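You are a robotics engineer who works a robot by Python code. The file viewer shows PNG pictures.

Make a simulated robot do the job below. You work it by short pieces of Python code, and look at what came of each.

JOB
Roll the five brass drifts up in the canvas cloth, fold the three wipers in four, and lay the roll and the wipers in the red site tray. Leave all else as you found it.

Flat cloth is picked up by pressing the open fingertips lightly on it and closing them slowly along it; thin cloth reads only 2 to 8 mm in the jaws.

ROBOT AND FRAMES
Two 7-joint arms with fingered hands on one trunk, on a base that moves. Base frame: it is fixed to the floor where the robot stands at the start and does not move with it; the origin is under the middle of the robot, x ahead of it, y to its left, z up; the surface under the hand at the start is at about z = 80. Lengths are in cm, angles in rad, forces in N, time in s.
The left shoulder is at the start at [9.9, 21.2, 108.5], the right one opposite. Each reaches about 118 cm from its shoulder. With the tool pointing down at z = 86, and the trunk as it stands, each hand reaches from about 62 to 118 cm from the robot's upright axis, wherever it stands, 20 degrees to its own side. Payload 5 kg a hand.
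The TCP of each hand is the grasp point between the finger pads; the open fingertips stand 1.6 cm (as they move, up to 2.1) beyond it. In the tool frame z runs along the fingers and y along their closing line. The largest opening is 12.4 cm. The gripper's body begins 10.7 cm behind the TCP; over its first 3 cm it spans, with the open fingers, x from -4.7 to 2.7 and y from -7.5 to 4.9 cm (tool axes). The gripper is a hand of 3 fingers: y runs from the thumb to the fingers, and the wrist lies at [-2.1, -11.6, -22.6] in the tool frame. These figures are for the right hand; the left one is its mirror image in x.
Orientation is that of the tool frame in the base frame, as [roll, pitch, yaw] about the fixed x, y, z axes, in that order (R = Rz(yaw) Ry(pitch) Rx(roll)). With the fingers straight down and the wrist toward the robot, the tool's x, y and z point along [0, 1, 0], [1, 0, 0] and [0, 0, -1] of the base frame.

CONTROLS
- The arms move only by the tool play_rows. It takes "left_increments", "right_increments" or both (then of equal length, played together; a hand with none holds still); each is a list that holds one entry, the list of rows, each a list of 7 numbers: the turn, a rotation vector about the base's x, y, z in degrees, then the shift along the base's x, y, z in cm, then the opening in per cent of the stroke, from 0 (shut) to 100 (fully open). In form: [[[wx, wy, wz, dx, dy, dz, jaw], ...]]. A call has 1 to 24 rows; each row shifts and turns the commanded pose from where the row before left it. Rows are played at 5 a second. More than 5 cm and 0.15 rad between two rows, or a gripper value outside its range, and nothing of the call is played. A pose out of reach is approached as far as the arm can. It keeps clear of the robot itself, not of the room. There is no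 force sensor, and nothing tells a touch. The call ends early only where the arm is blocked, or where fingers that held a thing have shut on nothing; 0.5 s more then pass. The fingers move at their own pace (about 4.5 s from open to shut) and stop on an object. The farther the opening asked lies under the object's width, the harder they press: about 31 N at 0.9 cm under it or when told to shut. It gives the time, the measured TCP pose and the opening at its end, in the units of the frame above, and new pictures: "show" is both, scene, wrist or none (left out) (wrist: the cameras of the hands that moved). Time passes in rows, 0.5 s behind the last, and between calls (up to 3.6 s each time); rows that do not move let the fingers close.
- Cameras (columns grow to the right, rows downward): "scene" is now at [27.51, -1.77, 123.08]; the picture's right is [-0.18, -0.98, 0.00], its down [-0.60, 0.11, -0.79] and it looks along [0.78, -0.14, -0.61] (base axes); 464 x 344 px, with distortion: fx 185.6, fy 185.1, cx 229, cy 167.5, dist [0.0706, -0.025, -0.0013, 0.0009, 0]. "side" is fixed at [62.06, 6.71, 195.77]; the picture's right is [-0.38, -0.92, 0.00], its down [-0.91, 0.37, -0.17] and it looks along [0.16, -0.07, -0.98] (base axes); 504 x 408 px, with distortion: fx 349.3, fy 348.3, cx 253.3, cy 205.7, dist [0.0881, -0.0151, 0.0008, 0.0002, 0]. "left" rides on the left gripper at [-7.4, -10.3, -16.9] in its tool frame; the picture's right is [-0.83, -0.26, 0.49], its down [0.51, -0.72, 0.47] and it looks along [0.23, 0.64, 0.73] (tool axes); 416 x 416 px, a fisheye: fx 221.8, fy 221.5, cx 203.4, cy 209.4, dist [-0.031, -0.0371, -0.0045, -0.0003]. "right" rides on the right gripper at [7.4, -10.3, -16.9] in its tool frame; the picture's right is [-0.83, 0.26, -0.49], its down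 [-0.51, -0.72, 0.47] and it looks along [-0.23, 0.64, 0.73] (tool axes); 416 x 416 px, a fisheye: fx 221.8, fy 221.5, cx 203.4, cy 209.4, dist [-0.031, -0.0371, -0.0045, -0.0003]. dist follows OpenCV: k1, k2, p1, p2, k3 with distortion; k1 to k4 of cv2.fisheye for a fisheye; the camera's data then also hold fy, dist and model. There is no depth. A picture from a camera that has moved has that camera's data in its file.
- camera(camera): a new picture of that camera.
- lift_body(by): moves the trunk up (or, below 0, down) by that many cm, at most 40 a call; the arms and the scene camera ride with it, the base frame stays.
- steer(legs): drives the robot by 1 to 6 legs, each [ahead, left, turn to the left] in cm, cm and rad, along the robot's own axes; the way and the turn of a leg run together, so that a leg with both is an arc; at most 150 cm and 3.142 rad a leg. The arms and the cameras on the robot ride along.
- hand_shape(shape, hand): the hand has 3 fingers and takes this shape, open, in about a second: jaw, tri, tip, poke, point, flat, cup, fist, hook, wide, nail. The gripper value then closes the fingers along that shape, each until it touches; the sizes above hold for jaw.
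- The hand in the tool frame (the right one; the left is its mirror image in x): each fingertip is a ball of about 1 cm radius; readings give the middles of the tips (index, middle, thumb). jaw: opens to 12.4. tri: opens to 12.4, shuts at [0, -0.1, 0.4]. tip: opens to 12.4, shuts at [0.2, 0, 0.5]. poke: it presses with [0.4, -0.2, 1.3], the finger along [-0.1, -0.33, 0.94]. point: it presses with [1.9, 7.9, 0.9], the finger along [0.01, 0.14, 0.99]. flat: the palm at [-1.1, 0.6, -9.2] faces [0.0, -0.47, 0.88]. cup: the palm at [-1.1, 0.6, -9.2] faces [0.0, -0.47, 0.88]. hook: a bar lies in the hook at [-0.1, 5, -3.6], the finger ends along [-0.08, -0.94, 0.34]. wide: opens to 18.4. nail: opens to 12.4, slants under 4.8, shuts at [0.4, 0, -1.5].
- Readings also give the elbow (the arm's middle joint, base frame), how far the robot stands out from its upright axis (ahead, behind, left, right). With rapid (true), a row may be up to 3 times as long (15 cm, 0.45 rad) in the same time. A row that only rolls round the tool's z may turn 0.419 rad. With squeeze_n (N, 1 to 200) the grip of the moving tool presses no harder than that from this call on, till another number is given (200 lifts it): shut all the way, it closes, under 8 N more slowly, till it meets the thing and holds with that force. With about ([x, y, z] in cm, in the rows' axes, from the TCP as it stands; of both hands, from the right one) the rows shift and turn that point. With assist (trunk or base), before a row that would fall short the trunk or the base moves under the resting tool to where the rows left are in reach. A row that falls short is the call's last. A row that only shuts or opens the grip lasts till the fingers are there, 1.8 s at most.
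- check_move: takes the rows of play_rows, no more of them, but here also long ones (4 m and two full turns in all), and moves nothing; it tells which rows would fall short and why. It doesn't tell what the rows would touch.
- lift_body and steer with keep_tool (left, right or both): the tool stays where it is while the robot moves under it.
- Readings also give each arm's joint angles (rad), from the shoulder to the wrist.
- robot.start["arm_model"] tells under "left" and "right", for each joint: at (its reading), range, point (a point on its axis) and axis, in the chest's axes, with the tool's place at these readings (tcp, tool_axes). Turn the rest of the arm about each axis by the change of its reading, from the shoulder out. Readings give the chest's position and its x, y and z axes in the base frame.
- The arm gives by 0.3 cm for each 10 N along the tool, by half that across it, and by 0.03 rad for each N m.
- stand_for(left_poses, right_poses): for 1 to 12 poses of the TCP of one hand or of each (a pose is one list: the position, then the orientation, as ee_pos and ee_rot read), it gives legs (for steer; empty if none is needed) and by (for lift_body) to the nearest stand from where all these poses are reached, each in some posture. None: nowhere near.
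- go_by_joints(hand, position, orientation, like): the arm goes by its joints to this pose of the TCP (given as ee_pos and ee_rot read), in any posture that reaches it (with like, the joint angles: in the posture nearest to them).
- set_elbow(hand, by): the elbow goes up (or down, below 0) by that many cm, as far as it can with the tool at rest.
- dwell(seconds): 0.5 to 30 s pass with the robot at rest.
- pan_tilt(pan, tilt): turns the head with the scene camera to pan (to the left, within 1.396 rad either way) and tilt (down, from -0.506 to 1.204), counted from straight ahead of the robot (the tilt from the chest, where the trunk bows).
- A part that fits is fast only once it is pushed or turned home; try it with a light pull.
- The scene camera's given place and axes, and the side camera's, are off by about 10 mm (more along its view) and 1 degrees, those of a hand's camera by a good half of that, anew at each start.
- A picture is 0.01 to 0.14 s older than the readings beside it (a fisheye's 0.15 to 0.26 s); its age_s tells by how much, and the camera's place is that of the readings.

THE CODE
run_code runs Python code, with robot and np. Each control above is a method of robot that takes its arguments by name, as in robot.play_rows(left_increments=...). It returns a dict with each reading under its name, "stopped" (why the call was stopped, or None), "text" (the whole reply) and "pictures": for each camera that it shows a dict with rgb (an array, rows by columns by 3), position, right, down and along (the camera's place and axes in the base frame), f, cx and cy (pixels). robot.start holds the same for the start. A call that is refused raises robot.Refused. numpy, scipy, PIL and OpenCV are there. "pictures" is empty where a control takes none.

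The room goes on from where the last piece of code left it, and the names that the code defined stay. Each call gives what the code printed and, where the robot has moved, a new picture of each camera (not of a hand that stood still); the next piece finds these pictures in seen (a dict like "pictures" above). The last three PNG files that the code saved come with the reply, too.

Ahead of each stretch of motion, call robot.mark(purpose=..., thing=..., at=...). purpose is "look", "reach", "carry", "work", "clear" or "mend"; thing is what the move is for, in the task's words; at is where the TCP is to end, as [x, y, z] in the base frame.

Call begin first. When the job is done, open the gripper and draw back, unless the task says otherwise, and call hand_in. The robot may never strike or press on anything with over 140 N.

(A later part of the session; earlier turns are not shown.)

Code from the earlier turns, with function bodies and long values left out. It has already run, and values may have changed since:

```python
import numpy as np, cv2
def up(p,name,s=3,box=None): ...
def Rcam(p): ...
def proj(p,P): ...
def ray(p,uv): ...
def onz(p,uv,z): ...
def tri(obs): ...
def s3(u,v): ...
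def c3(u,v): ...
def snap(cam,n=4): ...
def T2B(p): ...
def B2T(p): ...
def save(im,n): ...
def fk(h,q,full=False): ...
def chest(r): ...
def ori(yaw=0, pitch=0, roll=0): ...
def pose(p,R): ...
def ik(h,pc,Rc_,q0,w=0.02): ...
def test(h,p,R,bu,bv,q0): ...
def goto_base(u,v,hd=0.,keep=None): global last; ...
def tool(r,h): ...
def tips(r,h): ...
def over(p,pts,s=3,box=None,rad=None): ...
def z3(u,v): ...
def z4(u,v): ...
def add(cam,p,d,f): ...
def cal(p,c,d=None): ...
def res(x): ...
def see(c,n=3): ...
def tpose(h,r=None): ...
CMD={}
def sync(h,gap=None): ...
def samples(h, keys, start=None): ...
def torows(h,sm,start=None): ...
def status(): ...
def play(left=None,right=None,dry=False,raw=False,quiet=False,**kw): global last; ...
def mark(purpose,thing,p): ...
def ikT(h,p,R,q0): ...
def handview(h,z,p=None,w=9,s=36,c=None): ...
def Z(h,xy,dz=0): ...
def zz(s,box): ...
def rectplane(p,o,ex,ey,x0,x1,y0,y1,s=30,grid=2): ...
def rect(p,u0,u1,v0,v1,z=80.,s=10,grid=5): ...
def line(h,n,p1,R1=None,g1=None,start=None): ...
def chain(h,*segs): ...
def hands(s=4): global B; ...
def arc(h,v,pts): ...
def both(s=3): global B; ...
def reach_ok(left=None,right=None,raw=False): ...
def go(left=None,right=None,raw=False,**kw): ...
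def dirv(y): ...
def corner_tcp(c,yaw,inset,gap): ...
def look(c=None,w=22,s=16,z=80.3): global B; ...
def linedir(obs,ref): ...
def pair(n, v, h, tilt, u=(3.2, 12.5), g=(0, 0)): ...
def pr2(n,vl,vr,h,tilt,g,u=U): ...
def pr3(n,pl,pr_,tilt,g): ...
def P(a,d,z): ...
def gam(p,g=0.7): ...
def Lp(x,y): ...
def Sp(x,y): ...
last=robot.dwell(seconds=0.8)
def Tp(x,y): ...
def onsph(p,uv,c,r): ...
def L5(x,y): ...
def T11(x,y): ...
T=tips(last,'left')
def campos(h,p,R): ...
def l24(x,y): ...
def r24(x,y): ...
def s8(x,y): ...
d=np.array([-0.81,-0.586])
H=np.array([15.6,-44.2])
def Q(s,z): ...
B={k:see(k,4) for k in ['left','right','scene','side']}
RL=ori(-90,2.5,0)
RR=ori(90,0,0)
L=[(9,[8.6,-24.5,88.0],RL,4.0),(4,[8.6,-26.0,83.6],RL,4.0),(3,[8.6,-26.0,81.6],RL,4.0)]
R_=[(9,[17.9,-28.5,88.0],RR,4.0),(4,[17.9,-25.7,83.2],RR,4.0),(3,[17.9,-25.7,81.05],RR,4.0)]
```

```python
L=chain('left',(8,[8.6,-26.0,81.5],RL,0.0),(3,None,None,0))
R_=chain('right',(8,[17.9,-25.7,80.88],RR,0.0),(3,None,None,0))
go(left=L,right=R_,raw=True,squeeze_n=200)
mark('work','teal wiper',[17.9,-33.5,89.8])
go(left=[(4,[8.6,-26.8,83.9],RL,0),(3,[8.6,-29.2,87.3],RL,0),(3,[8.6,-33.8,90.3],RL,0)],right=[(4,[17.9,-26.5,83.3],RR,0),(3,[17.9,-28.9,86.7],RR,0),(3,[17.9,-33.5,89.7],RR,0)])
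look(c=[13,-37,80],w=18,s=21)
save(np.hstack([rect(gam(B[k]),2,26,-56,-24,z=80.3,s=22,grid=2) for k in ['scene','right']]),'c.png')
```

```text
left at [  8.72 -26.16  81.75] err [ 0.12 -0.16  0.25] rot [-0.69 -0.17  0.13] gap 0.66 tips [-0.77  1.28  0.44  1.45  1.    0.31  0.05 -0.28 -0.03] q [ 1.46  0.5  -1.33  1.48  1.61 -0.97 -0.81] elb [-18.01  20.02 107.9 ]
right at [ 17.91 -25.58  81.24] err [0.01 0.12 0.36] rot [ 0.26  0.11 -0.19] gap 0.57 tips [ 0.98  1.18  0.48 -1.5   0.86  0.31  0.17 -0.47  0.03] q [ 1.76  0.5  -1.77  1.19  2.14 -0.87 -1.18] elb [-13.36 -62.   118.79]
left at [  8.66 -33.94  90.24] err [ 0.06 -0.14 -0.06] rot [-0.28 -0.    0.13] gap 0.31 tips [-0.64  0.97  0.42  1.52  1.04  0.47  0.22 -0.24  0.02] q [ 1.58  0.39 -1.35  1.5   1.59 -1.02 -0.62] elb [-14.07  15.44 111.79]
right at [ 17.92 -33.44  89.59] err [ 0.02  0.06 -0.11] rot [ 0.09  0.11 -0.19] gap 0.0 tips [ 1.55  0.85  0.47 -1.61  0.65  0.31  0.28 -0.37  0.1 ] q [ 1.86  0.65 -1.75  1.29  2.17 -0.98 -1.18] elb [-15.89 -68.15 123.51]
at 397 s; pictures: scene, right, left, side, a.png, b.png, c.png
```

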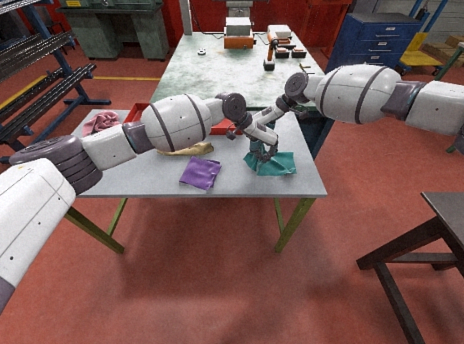

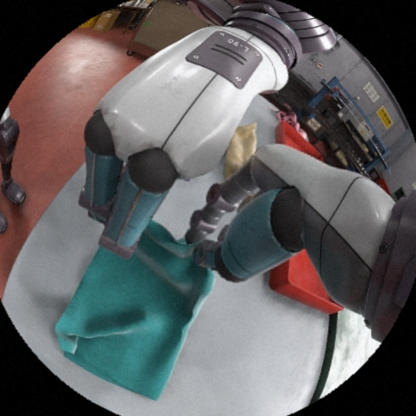

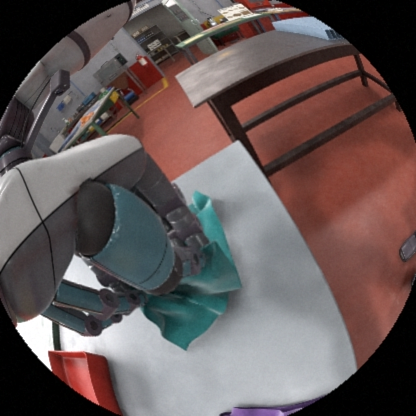

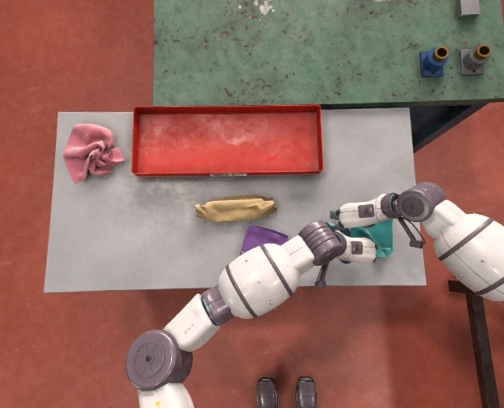

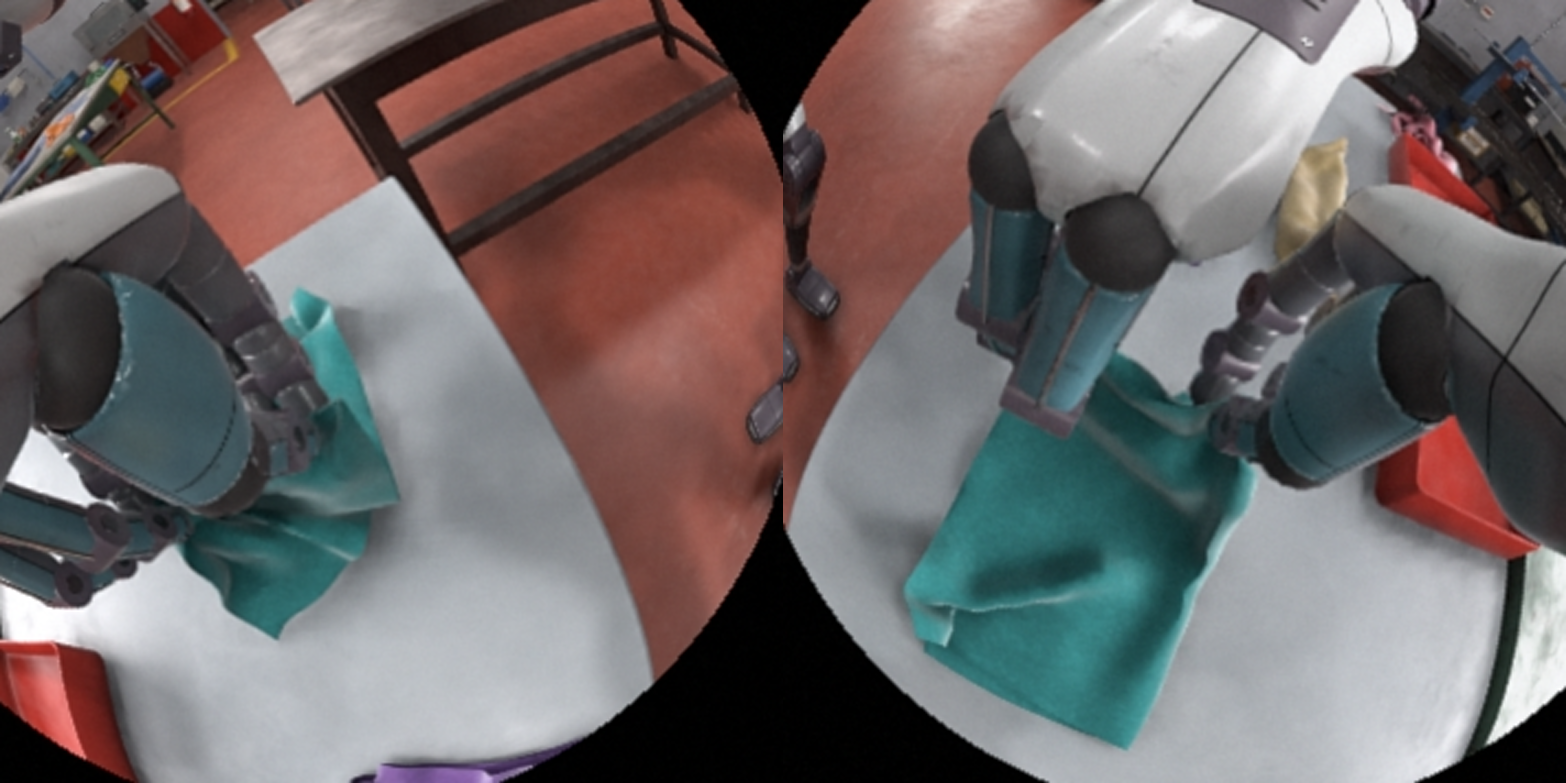

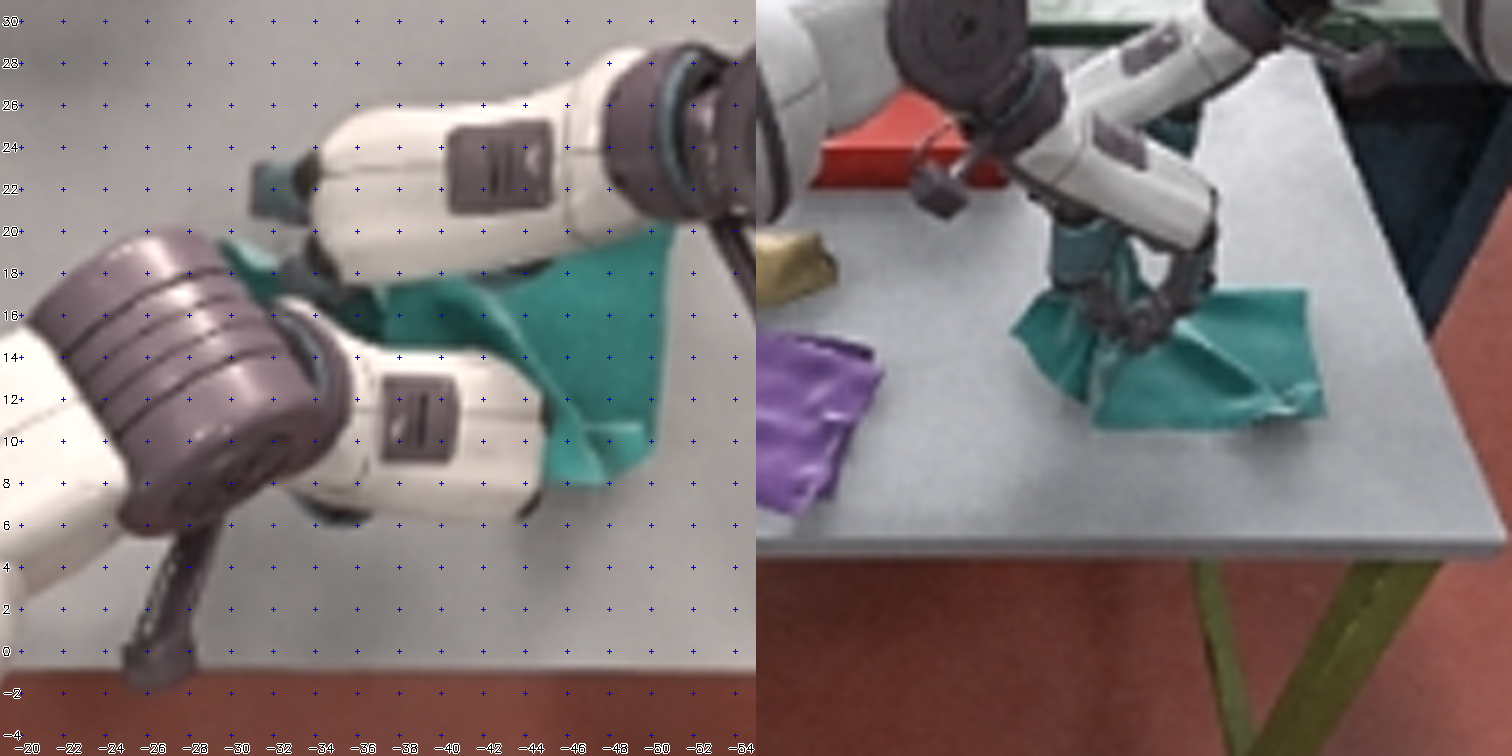

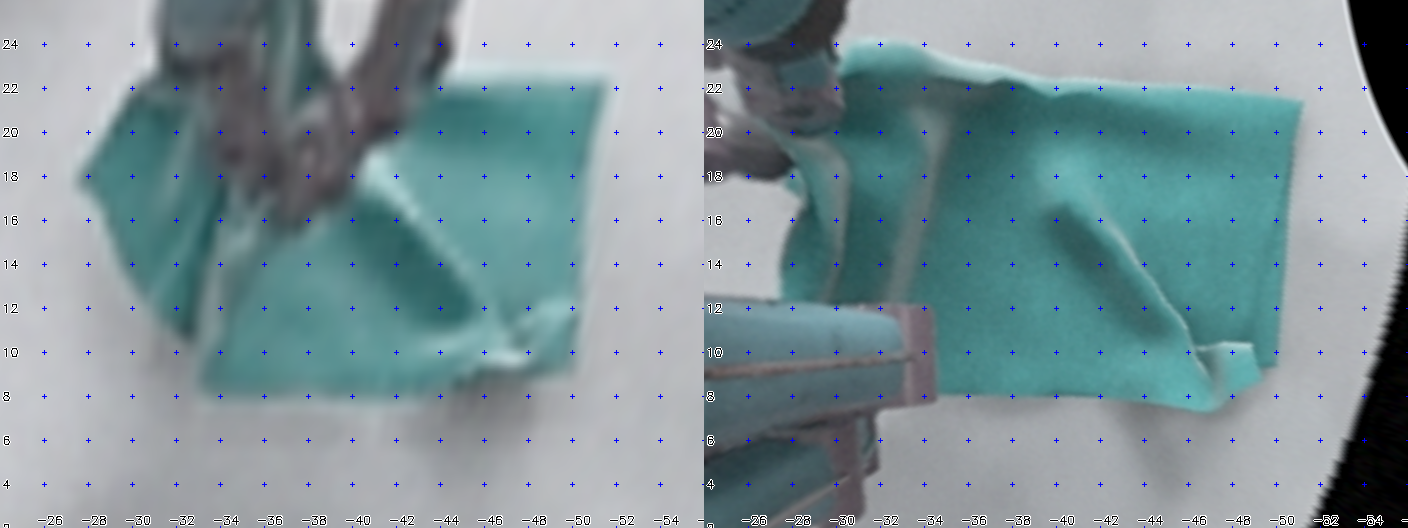

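```python
mark('work','teal wiper',[19.5,-46.3,82.2])
go(left=[(4,[9.6,-41.0,87.3],RL,0),(4,[10.3,-46.0,82.9],RL,0)],right=[(4,[18.8,-41.0,86.7],RR,0),(4,[19.5,-46.2,82.3],RR,0)])
look(c=[15,-41,80],w=16,s=23)
```

```text
left at [ 10.41 -46.14  82.81] err [ 0.11 -0.14 -0.09] rot [-0.4  -0.06  0.13] gap 0.31 tips [-0.64  0.97  0.42  1.5   1.1   0.4   0.22 -0.24  0.02] q [ 1.53  0.13 -1.39  1.19  1.54 -0.94 -0.68] elb [-12.75   2.74 108.7 ]
right at [ 19.5  -46.17  82.28] err [ 0.    0.03 -0.02] rot [-0.03  0.23 -0.19] gap 0.0 tips [ 0.96  1.23  0.62 -1.59  0.72  0.43  0.18 -0.26  0.14] q [ 1.74  0.7  -1.7   1.07  2.23 -1.08 -1.46] elb [-18.24 -70.38 119.1 ]
at 399 s; pictures: scene, right, left, side, a.png, b.png
```

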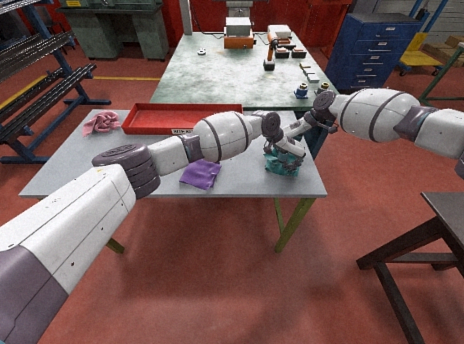

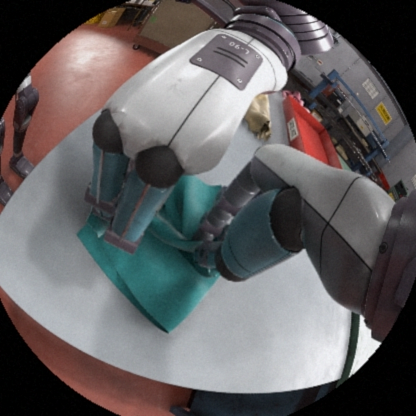

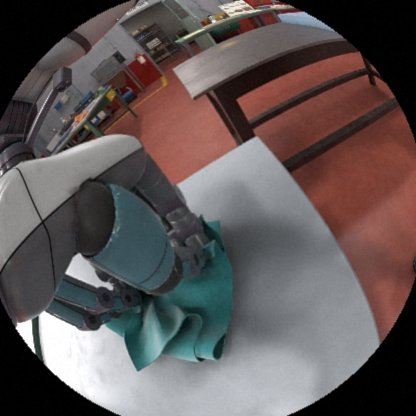

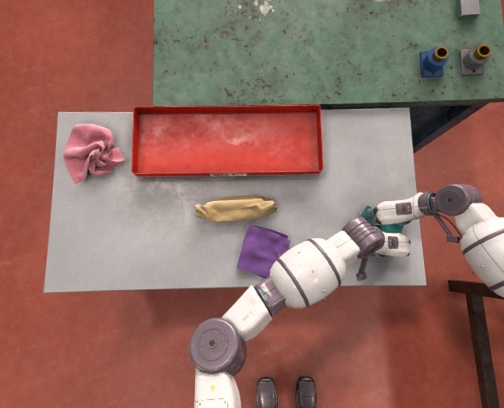

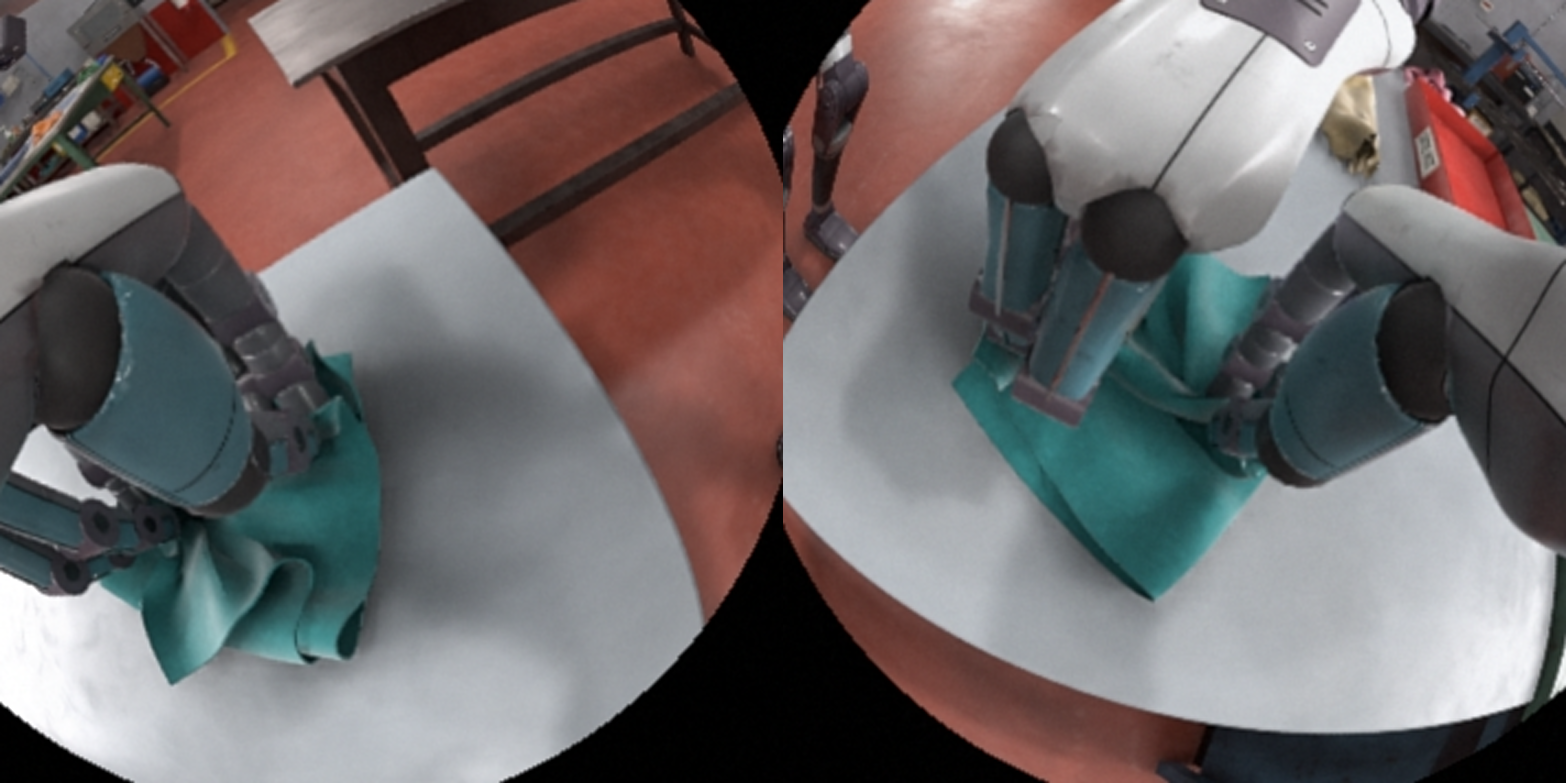

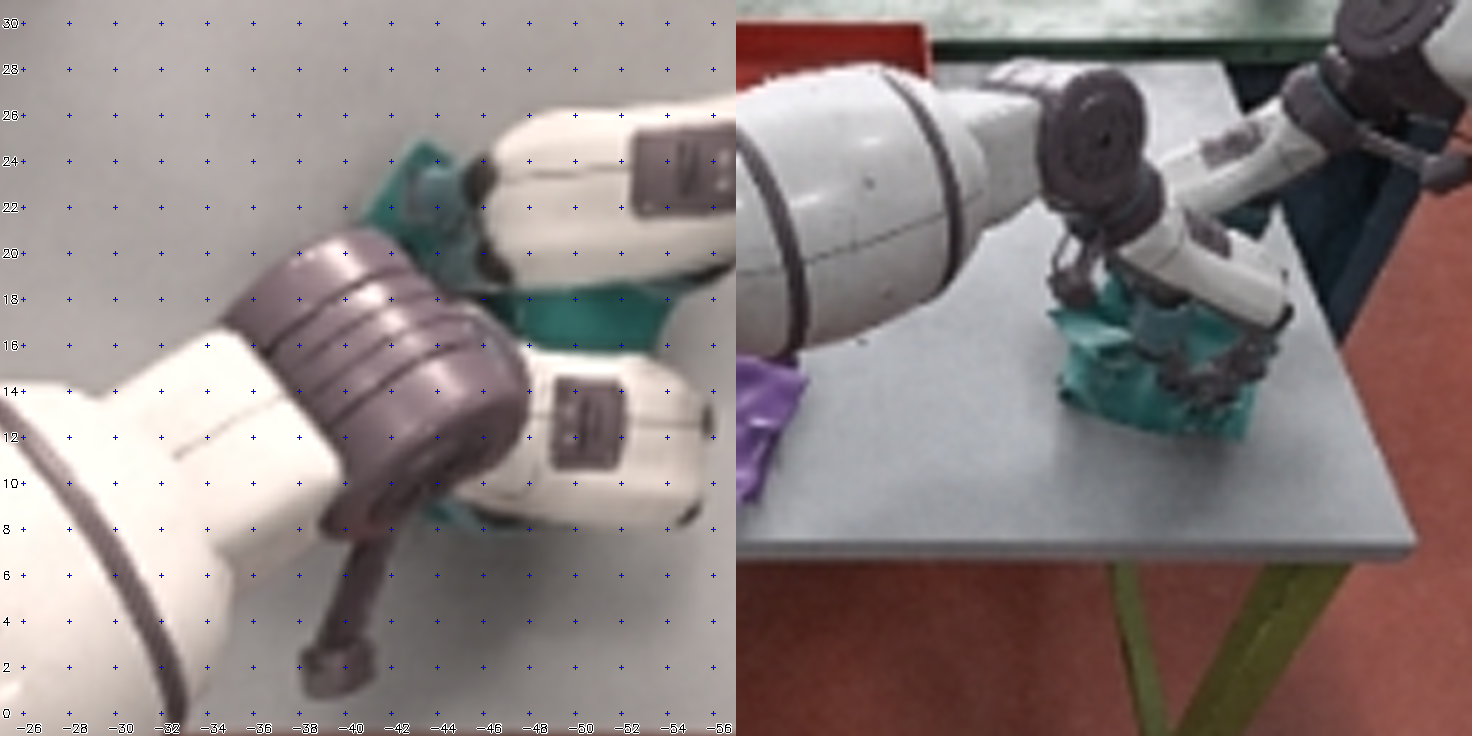

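```python
d=np.array([-0.3,-0.954,0]);pl=CMD['left'][0].copy();pr_=CMD['right'][0].copy()
RL=ori(-100,4,0);RR=ori(80,-1.5,0)
up=np.array([0,0,1.])
L=chain('left',(7,pl+d*2.2-0.2*up,RL,3.2),(4,pl+d*7.5-0.2*up,RL,3.2),(4,pl+d*7.0+8*up,RL,3.2))
R_=chain('right',(7,pr_+d*2.6-0.2*up,RR,3.2),(4,pr_+d*9.0-0.2*up+[0.6,0,0],RR,3.2),(4,pr_+d*8.5+8*up+[1.5,0,0],RR,3.2))
mark('clear','teal wiper',R_[-1][0])
go(left=L,right=R_,raw=True)
look(c=[15,-45,80],w=16,s=23)
save(np.hstack([rect(gam(B[k]),2,28,-58,-30,z=80.8,s=20,grid=2) for k in ['left','scene','right']]),'c.png')
```

```text
left at [  8.15 -52.71  90.8 ] err [-0.05 -0.03 -0.1 ] rot [-0.32 -0.24  0.16] gap 2.97 tips [-0.77  2.59  0.48  1.61  2.6   0.51  0.02 -2.76  0.4 ] q [ 1.61  0.01 -1.35  1.15  1.64 -1.05 -0.79] elb [-11.3   -2.59 112.21]
right at [ 18.47 -54.24  90.18] err [ 0.02  0.07 -0.12] rot [-0.02  0.    0.25] gap 3.1 tips [ 0.77  2.64  0.57 -1.59  2.63  0.49 -0.1  -2.76  0.4 ] q [ 1.86  0.87 -1.74  1.21  2.21 -1.06 -1.29] elb [-22.66 -76.46 124.2 ]
at 403 s; pictures: scene, right, left, side, a.png, b.png, c.png
```

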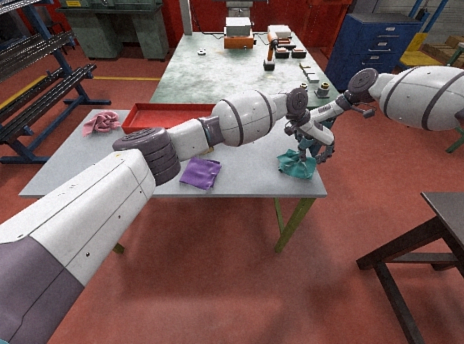

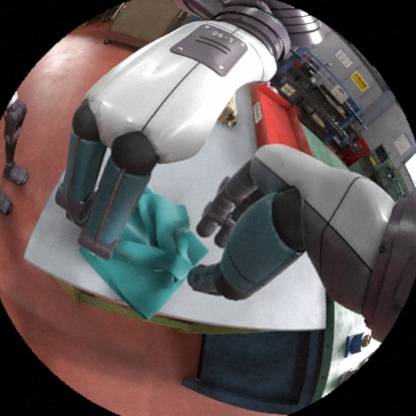

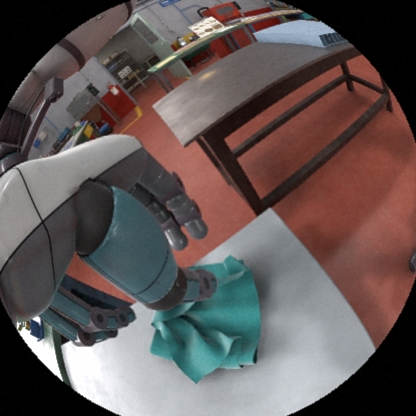

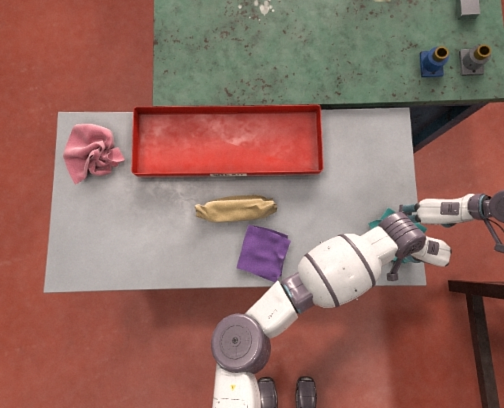

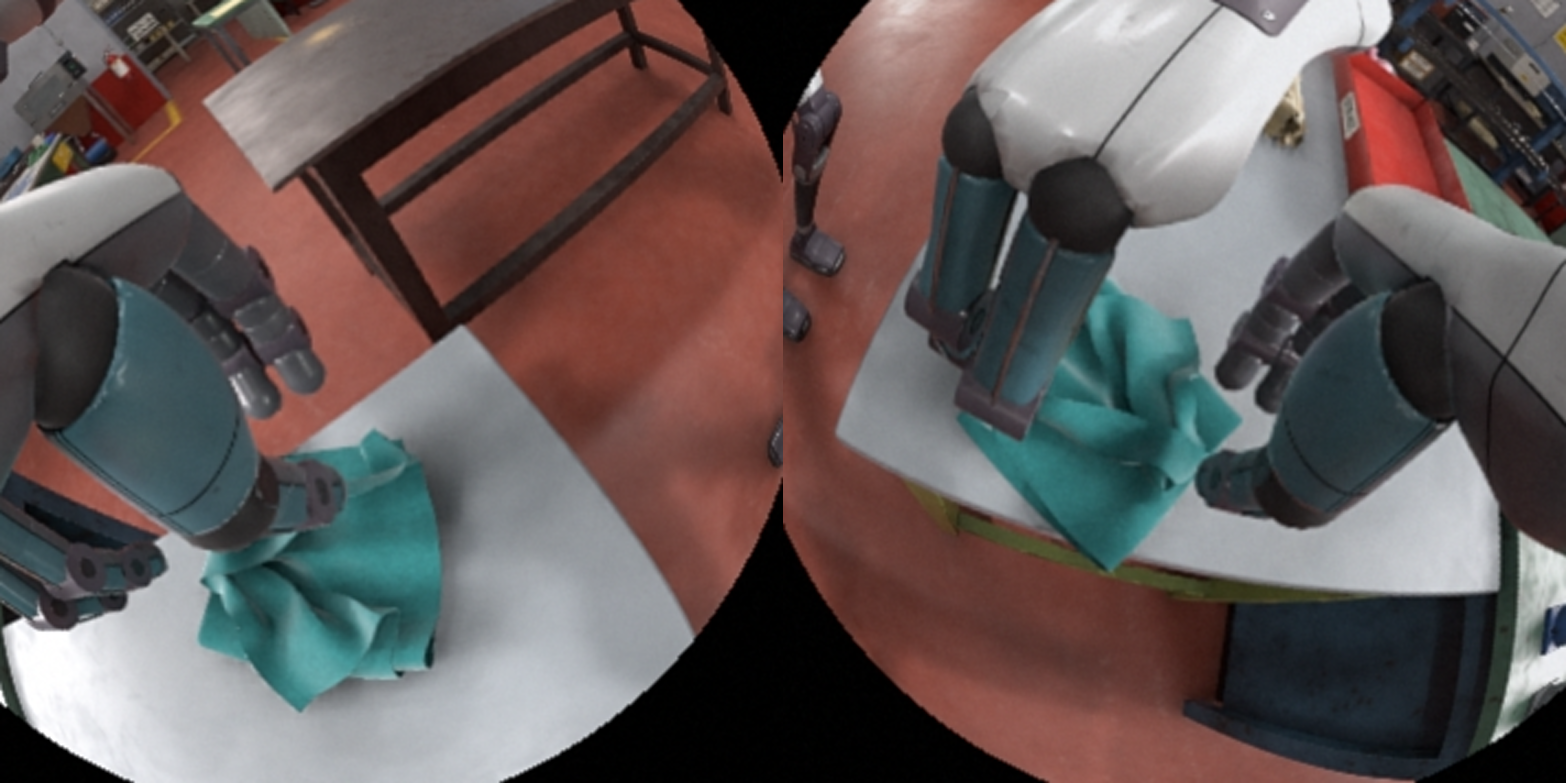

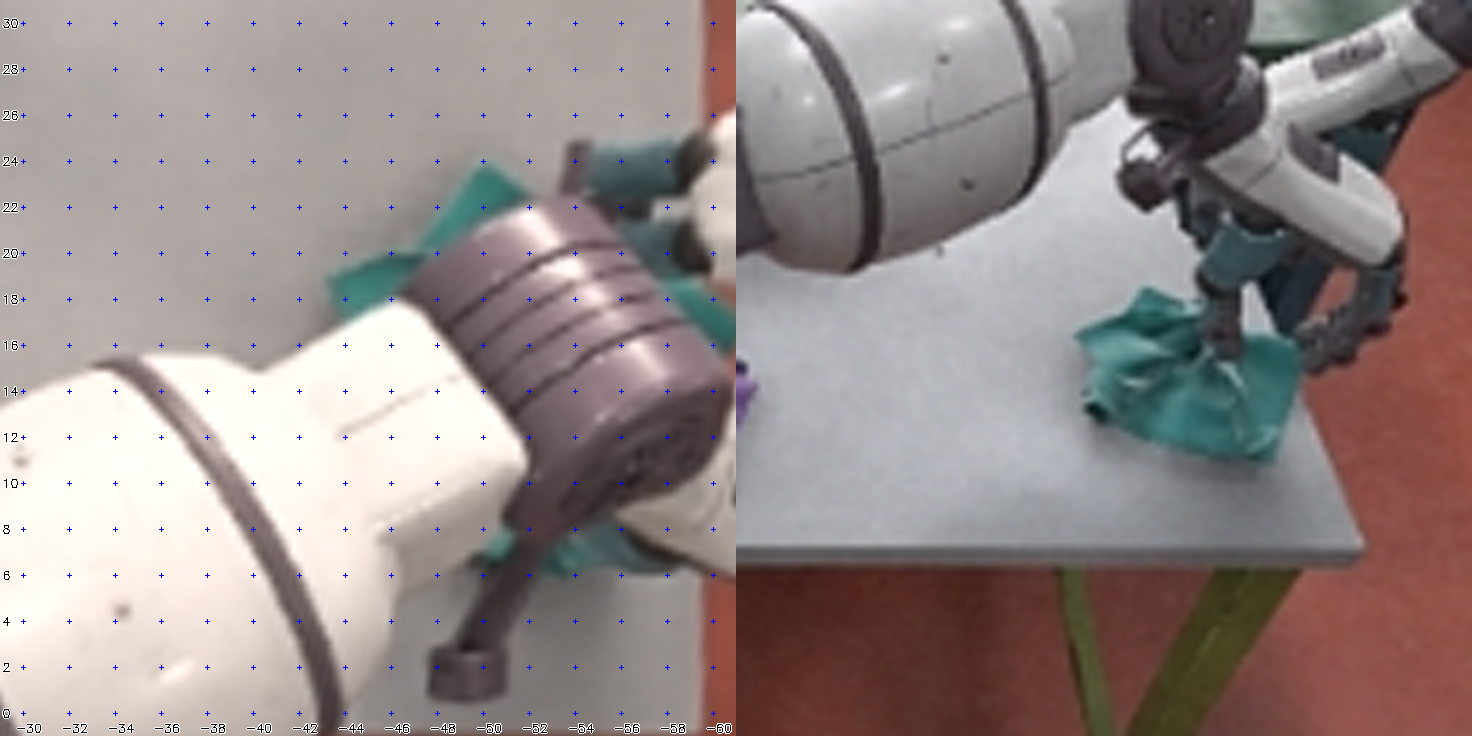

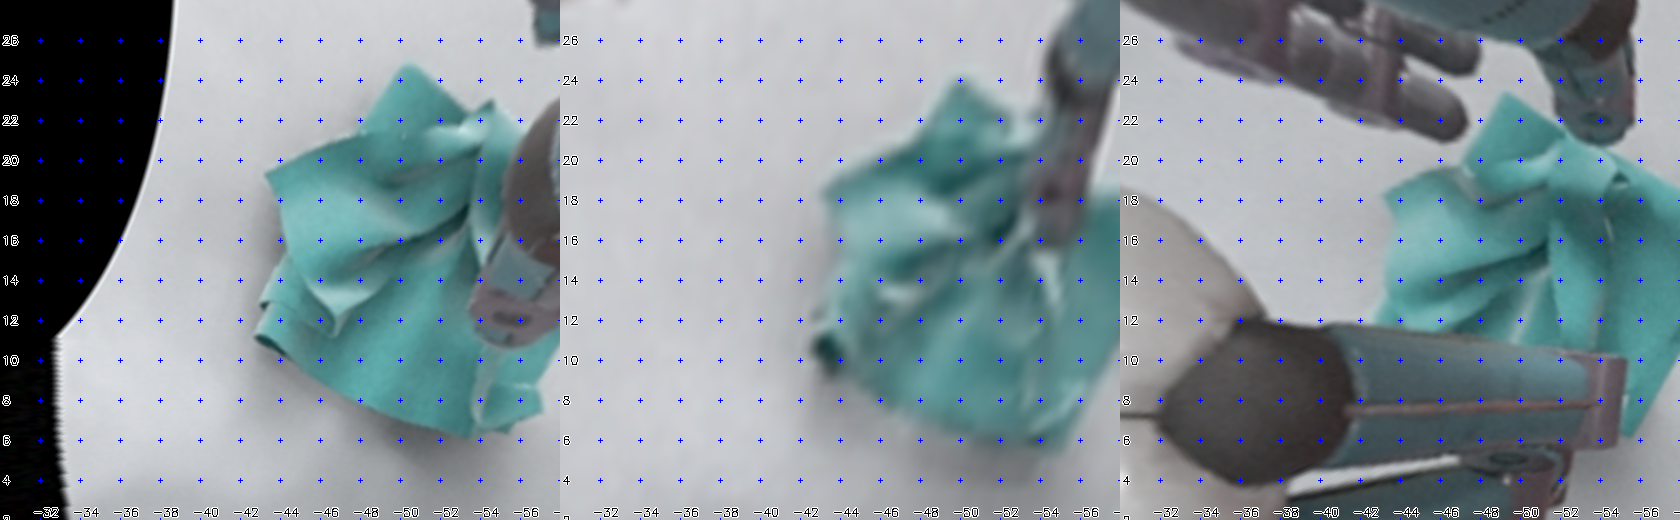

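```python
B={k:see(k,8) for k in ['left','right','scene','side']}
save(np.hstack([over(gam(B['left'],.8),[],6.5,(140,275,270,395)),over(gam(B['right'],.8),[],6.5,(95,180,215,300))]),'a.png')
save(np.hstack([over(gam(B['scene'],.8),[],17,(272,140,322,185)),over(gam(B['side'],.8),[],17,(360,200,405,245))]),'b.png')
print([B2T(B[k]['position']).round(1) for k in B])
```

```text
[array([  3.1, -41.2, 105.4]), array([  9.6, -63. , 107.4]), array([-41.8, -21. , 142.9]), array([  6.2,  -5.4, 195. ])]
at 403 s; pictures: a.png, b.png
```

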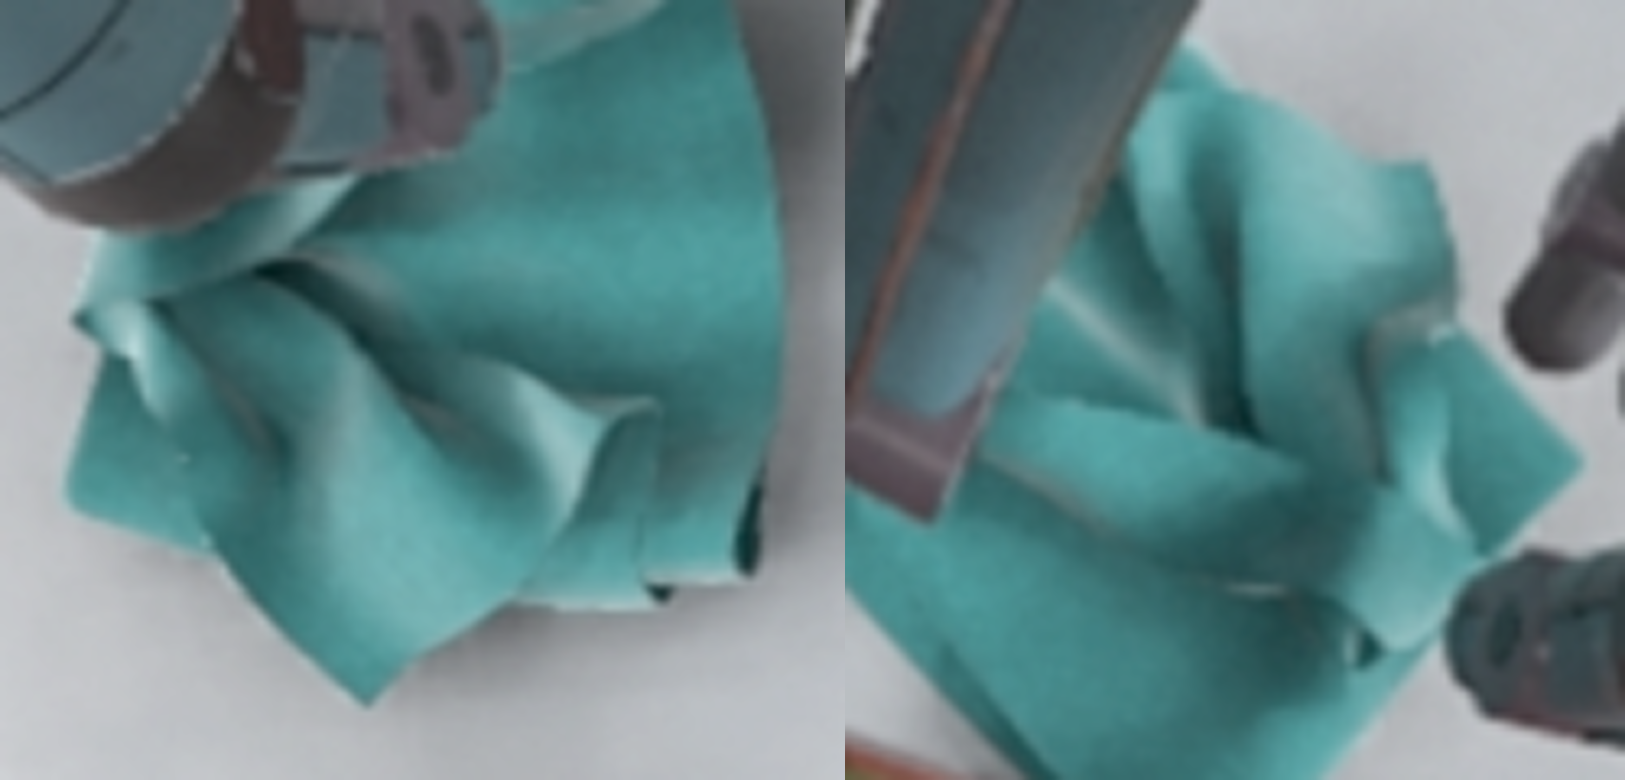

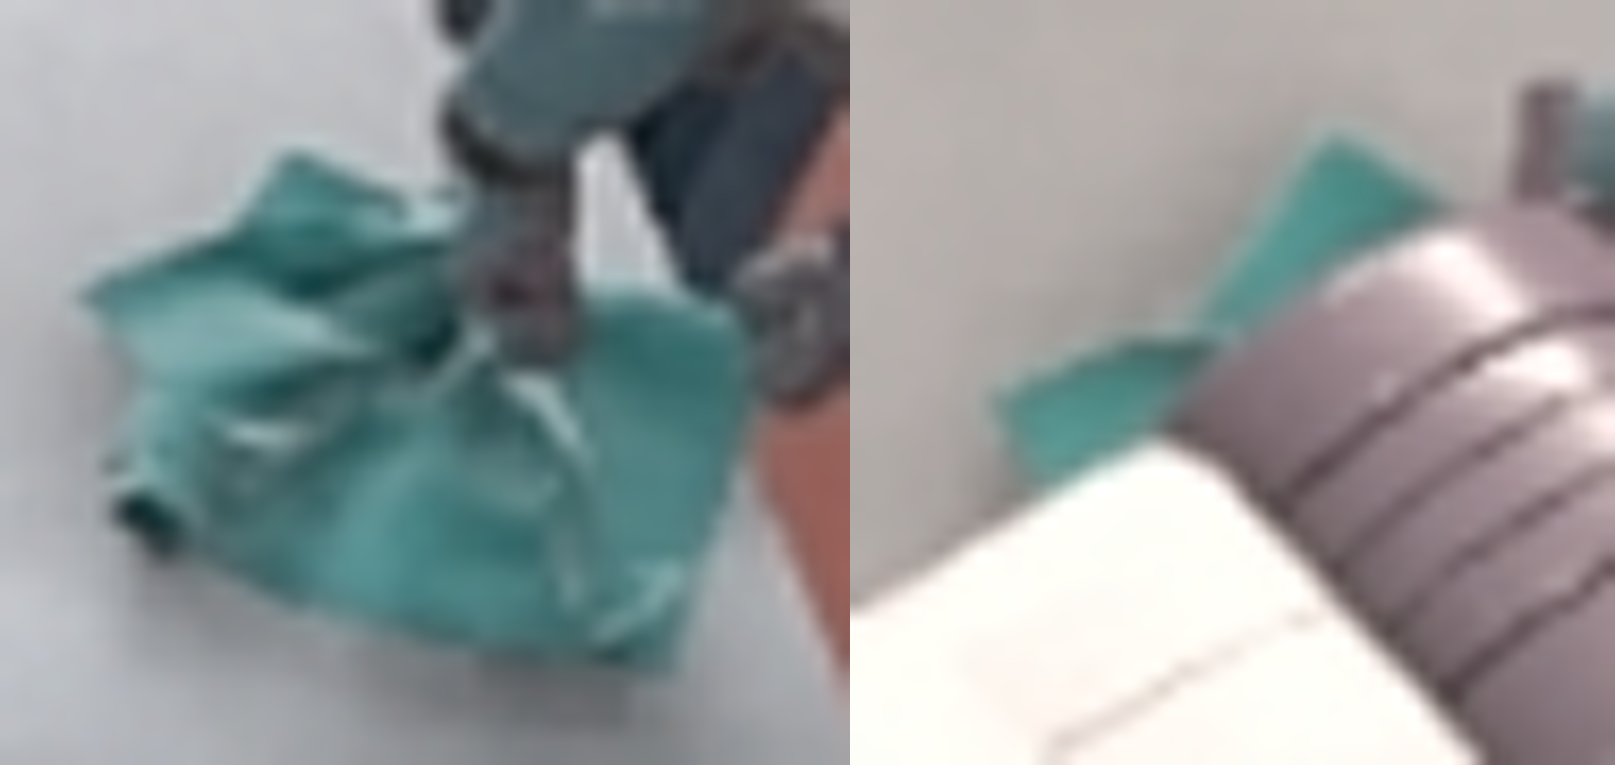

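```python
def lA(x,y): return (B['left'],(140+(x+.5)/6.5-.5,275+(y+.5)/6.5-.5))
def rA(x,y): return (B['right'],(95+(x-845+.5)/6.5-.5,180+(y+.5)/6.5-.5))
def sA(x,y): return (B['scene'],(272+(x+.5)/17-.5,140+(y+.5)/17-.5))
def tA(x,y): return (B['side'],(360+(x-850+.5)/17-.5,200+(y+.5)/17-.5))
for n,o in [('C',[lA(367,706),rA(1425,161),sA(80,297),tA(990,402)]),('C lr',[lA(367,706),rA(1425,161)]),('C lt',[lA(367,706),tA(990,402)]),('F1',[lA(66,500),rA(1586,463),sA(290,150),tA(1330,128)]),('P1',[lA(74,320),rA(1400,648)]),('loop',[lA(620,410),sA(240,435)]),('F2',[lA(748,560),sA(140,510)])]:
    X,r=tri(o);print(n,B2T(X).round(1),r)
```

```text
C [ 18.6 -43.1  80.8] [0.54 0.4  0.23 0.15]
C lr [ 18.4 -43.3  81.4] [0.41 0.41]
C lt [ 18.8 -43.   81.4] [0.21 0.21]
F1 [ 23.6 -49.7  81.6] [0.53 0.47 0.21 0.31]
P1 [ 20.7 -54.3  81.6] [1.32 1.32]
loop [ 11.1 -45.9  83.1] [0.49 0.49]
F2 [ 11.  -43.2  80.5] [0.18 0.18]
at 403 s; pictures: none, as the robot has not moved
```

```python
C=np.array([18.7,-43.1]);dd=dirv(-115)[:2]
def from_thumb(s,z,R,gap): return np.r_[C+s*dd,z]-R@np.array([0,-(gap/2+1.12),0.36])
RL=ori(-115,15,0)
p0=from_thumb(-1.4,81.5,RL,4.8)
Lk=[(3,[9,-50.5,91.5],ori(-102,6,0),4.8),(7,p0+[0.3,0.6,5.5],RL,4.8),(5,p0,RL,4.8)]
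Rk=[(7,[21,-60,97],ori(60,0,0),0.6),(8,None,None,0.6)]
print(p0, reach_ok(left=Lk+[(8,[13.5,-49.5,88],ori(-130,-10,0),0),(8,[8.8,-53.3,84],ori(-140,-30,0),0)]))
mark('mend','teal wiper',p0)
go(left=Lk,right=Rk)
B={k:see(k,4) for k in ['left','right','scene']}
T=tips(last,'left');print(B2T(T).round(2))
save(np.hstack([over(gam(B['left'],.8),[],5,(130,170,290,330)),over(gam(B['scene'],.8),[],14.5,(262,128,322,184))[:800]]),'a.png')
```

```text
left hand would fall short: row 11 (row 11: the arm is stretched; short by 1.0 cm and 0.0 rad; another posture of the arm reaches the last pose; with assist the robot looks for a place from which the rows are in reach)
left fingertips at the last pose, as now bent (base frame): [[45.2, -38.7, 82.2], [45.9, -41.0, 82.2], [49.7, -38.0, 84.9]]
[ 17.89 -44.83  82.76] False
left hand would fall short: row 14 (row 14: the arm is stretched; short by 1.0 cm and 0.0 rad; the last pose is in reach with the trunk moved by -5.0 cm; with assist the robot looks for a place from which the rows are in reach)
left fingertips at the last pose, as now bent (base frame): [[56.4, -35.5, 82.9], [58.1, -37.2, 82.9], [60.7, -32.5, 81.5]]
right fingertips at the last pose, as now bent (base frame): [[57.8, -47.2, 96.4], [59.3, -49.1, 96.4], [54.2, -51.2, 96.5]]
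Traceback (most recent call last):
  File "code130", line 9, in <module>
    go(left=Lk,right=Rk)
    ~~^^^^^^^^^^^^^^^^^^
  File "code55", line 13, in go
    assert reach_ok(left,right,raw),'out of reach'
           ~~~~~~~~^^^^^^^^^^^^^^^^
AssertionError: out of reach
at 403 s; pictures: scene, side
```

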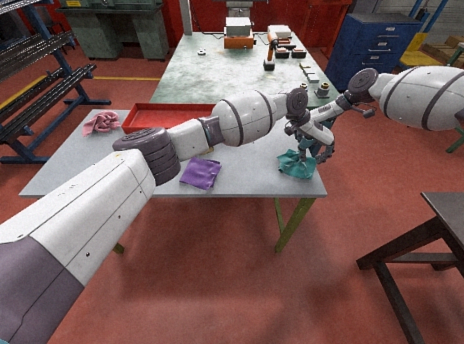

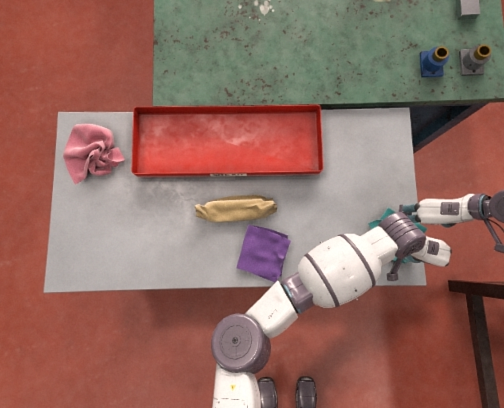

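```python
YW=-102
dd=dirv(YW)[:2];C=np.array([18.45,-43.1])
RL=ori(YW,15,0)
p0=from_thumb(-1.4,81.5,RL,4.8)
Lk=[(3,[9,-50.5,91.5],ori(-100,6,0),4.8),(7,p0+[0.3,0.6,5.5],RL,4.8),(5,p0,RL,4.8)]
ok=reach_ok(left=Lk+[(4,p0+[0,-1.5,0],RL,0),(8,[13.5,-49.5,88],ori(-115,-10,0),0),(8,[8.8,-53.3,84],ori(-125,-25,0),0)]);print(p0,ok)
if ok:
    mark('mend','teal wiper',p0)
    go(left=Lk,right=Rk)
    B={k:see(k,4) for k in ['left','right','scene']}
    T=tips(last,'left');print(B2T(T).round(2))
    save(np.hstack([over(gam(B['left'],.8),[],5,(130,170,290,330)),over(gam(B['scene'],.8),[],14.5,(262,128,322,184))[:800]]),'a.png')
```

```text
[ 18.05 -44.97  82.76] True
left at [ 18.15 -44.93  82.9 ] err [0.09 0.04 0.14] rot [-0.08  0.13  0.22] gap 4.69 tips [-0.8   3.23  0.55  1.65  3.26  0.49 -0.02 -3.4   0.32] q [ 1.53 -0.03 -1.23  0.67  1.94 -1.13 -1.4 ] elb [-12.5   -4.56 109.48]
right at [ 21.   -59.87  96.92] err [ 0.    0.13 -0.08] rot [0.22 0.2  0.25] gap 0.55 tips [ 0.81  1.32  0.54 -1.58  1.2   0.52  0.02 -1.41  0.34] q [ 1.95  0.96 -1.75  1.23  2.17 -0.97 -0.99] elb [-25.59 -79.33 127.28]
[[ 16.7  -47.96  83.21]
 [ 19.09 -48.47  83.27]
 [ 18.78 -41.79  81.71]]
at 407 s; pictures: scene, right, left, side, a.png
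```

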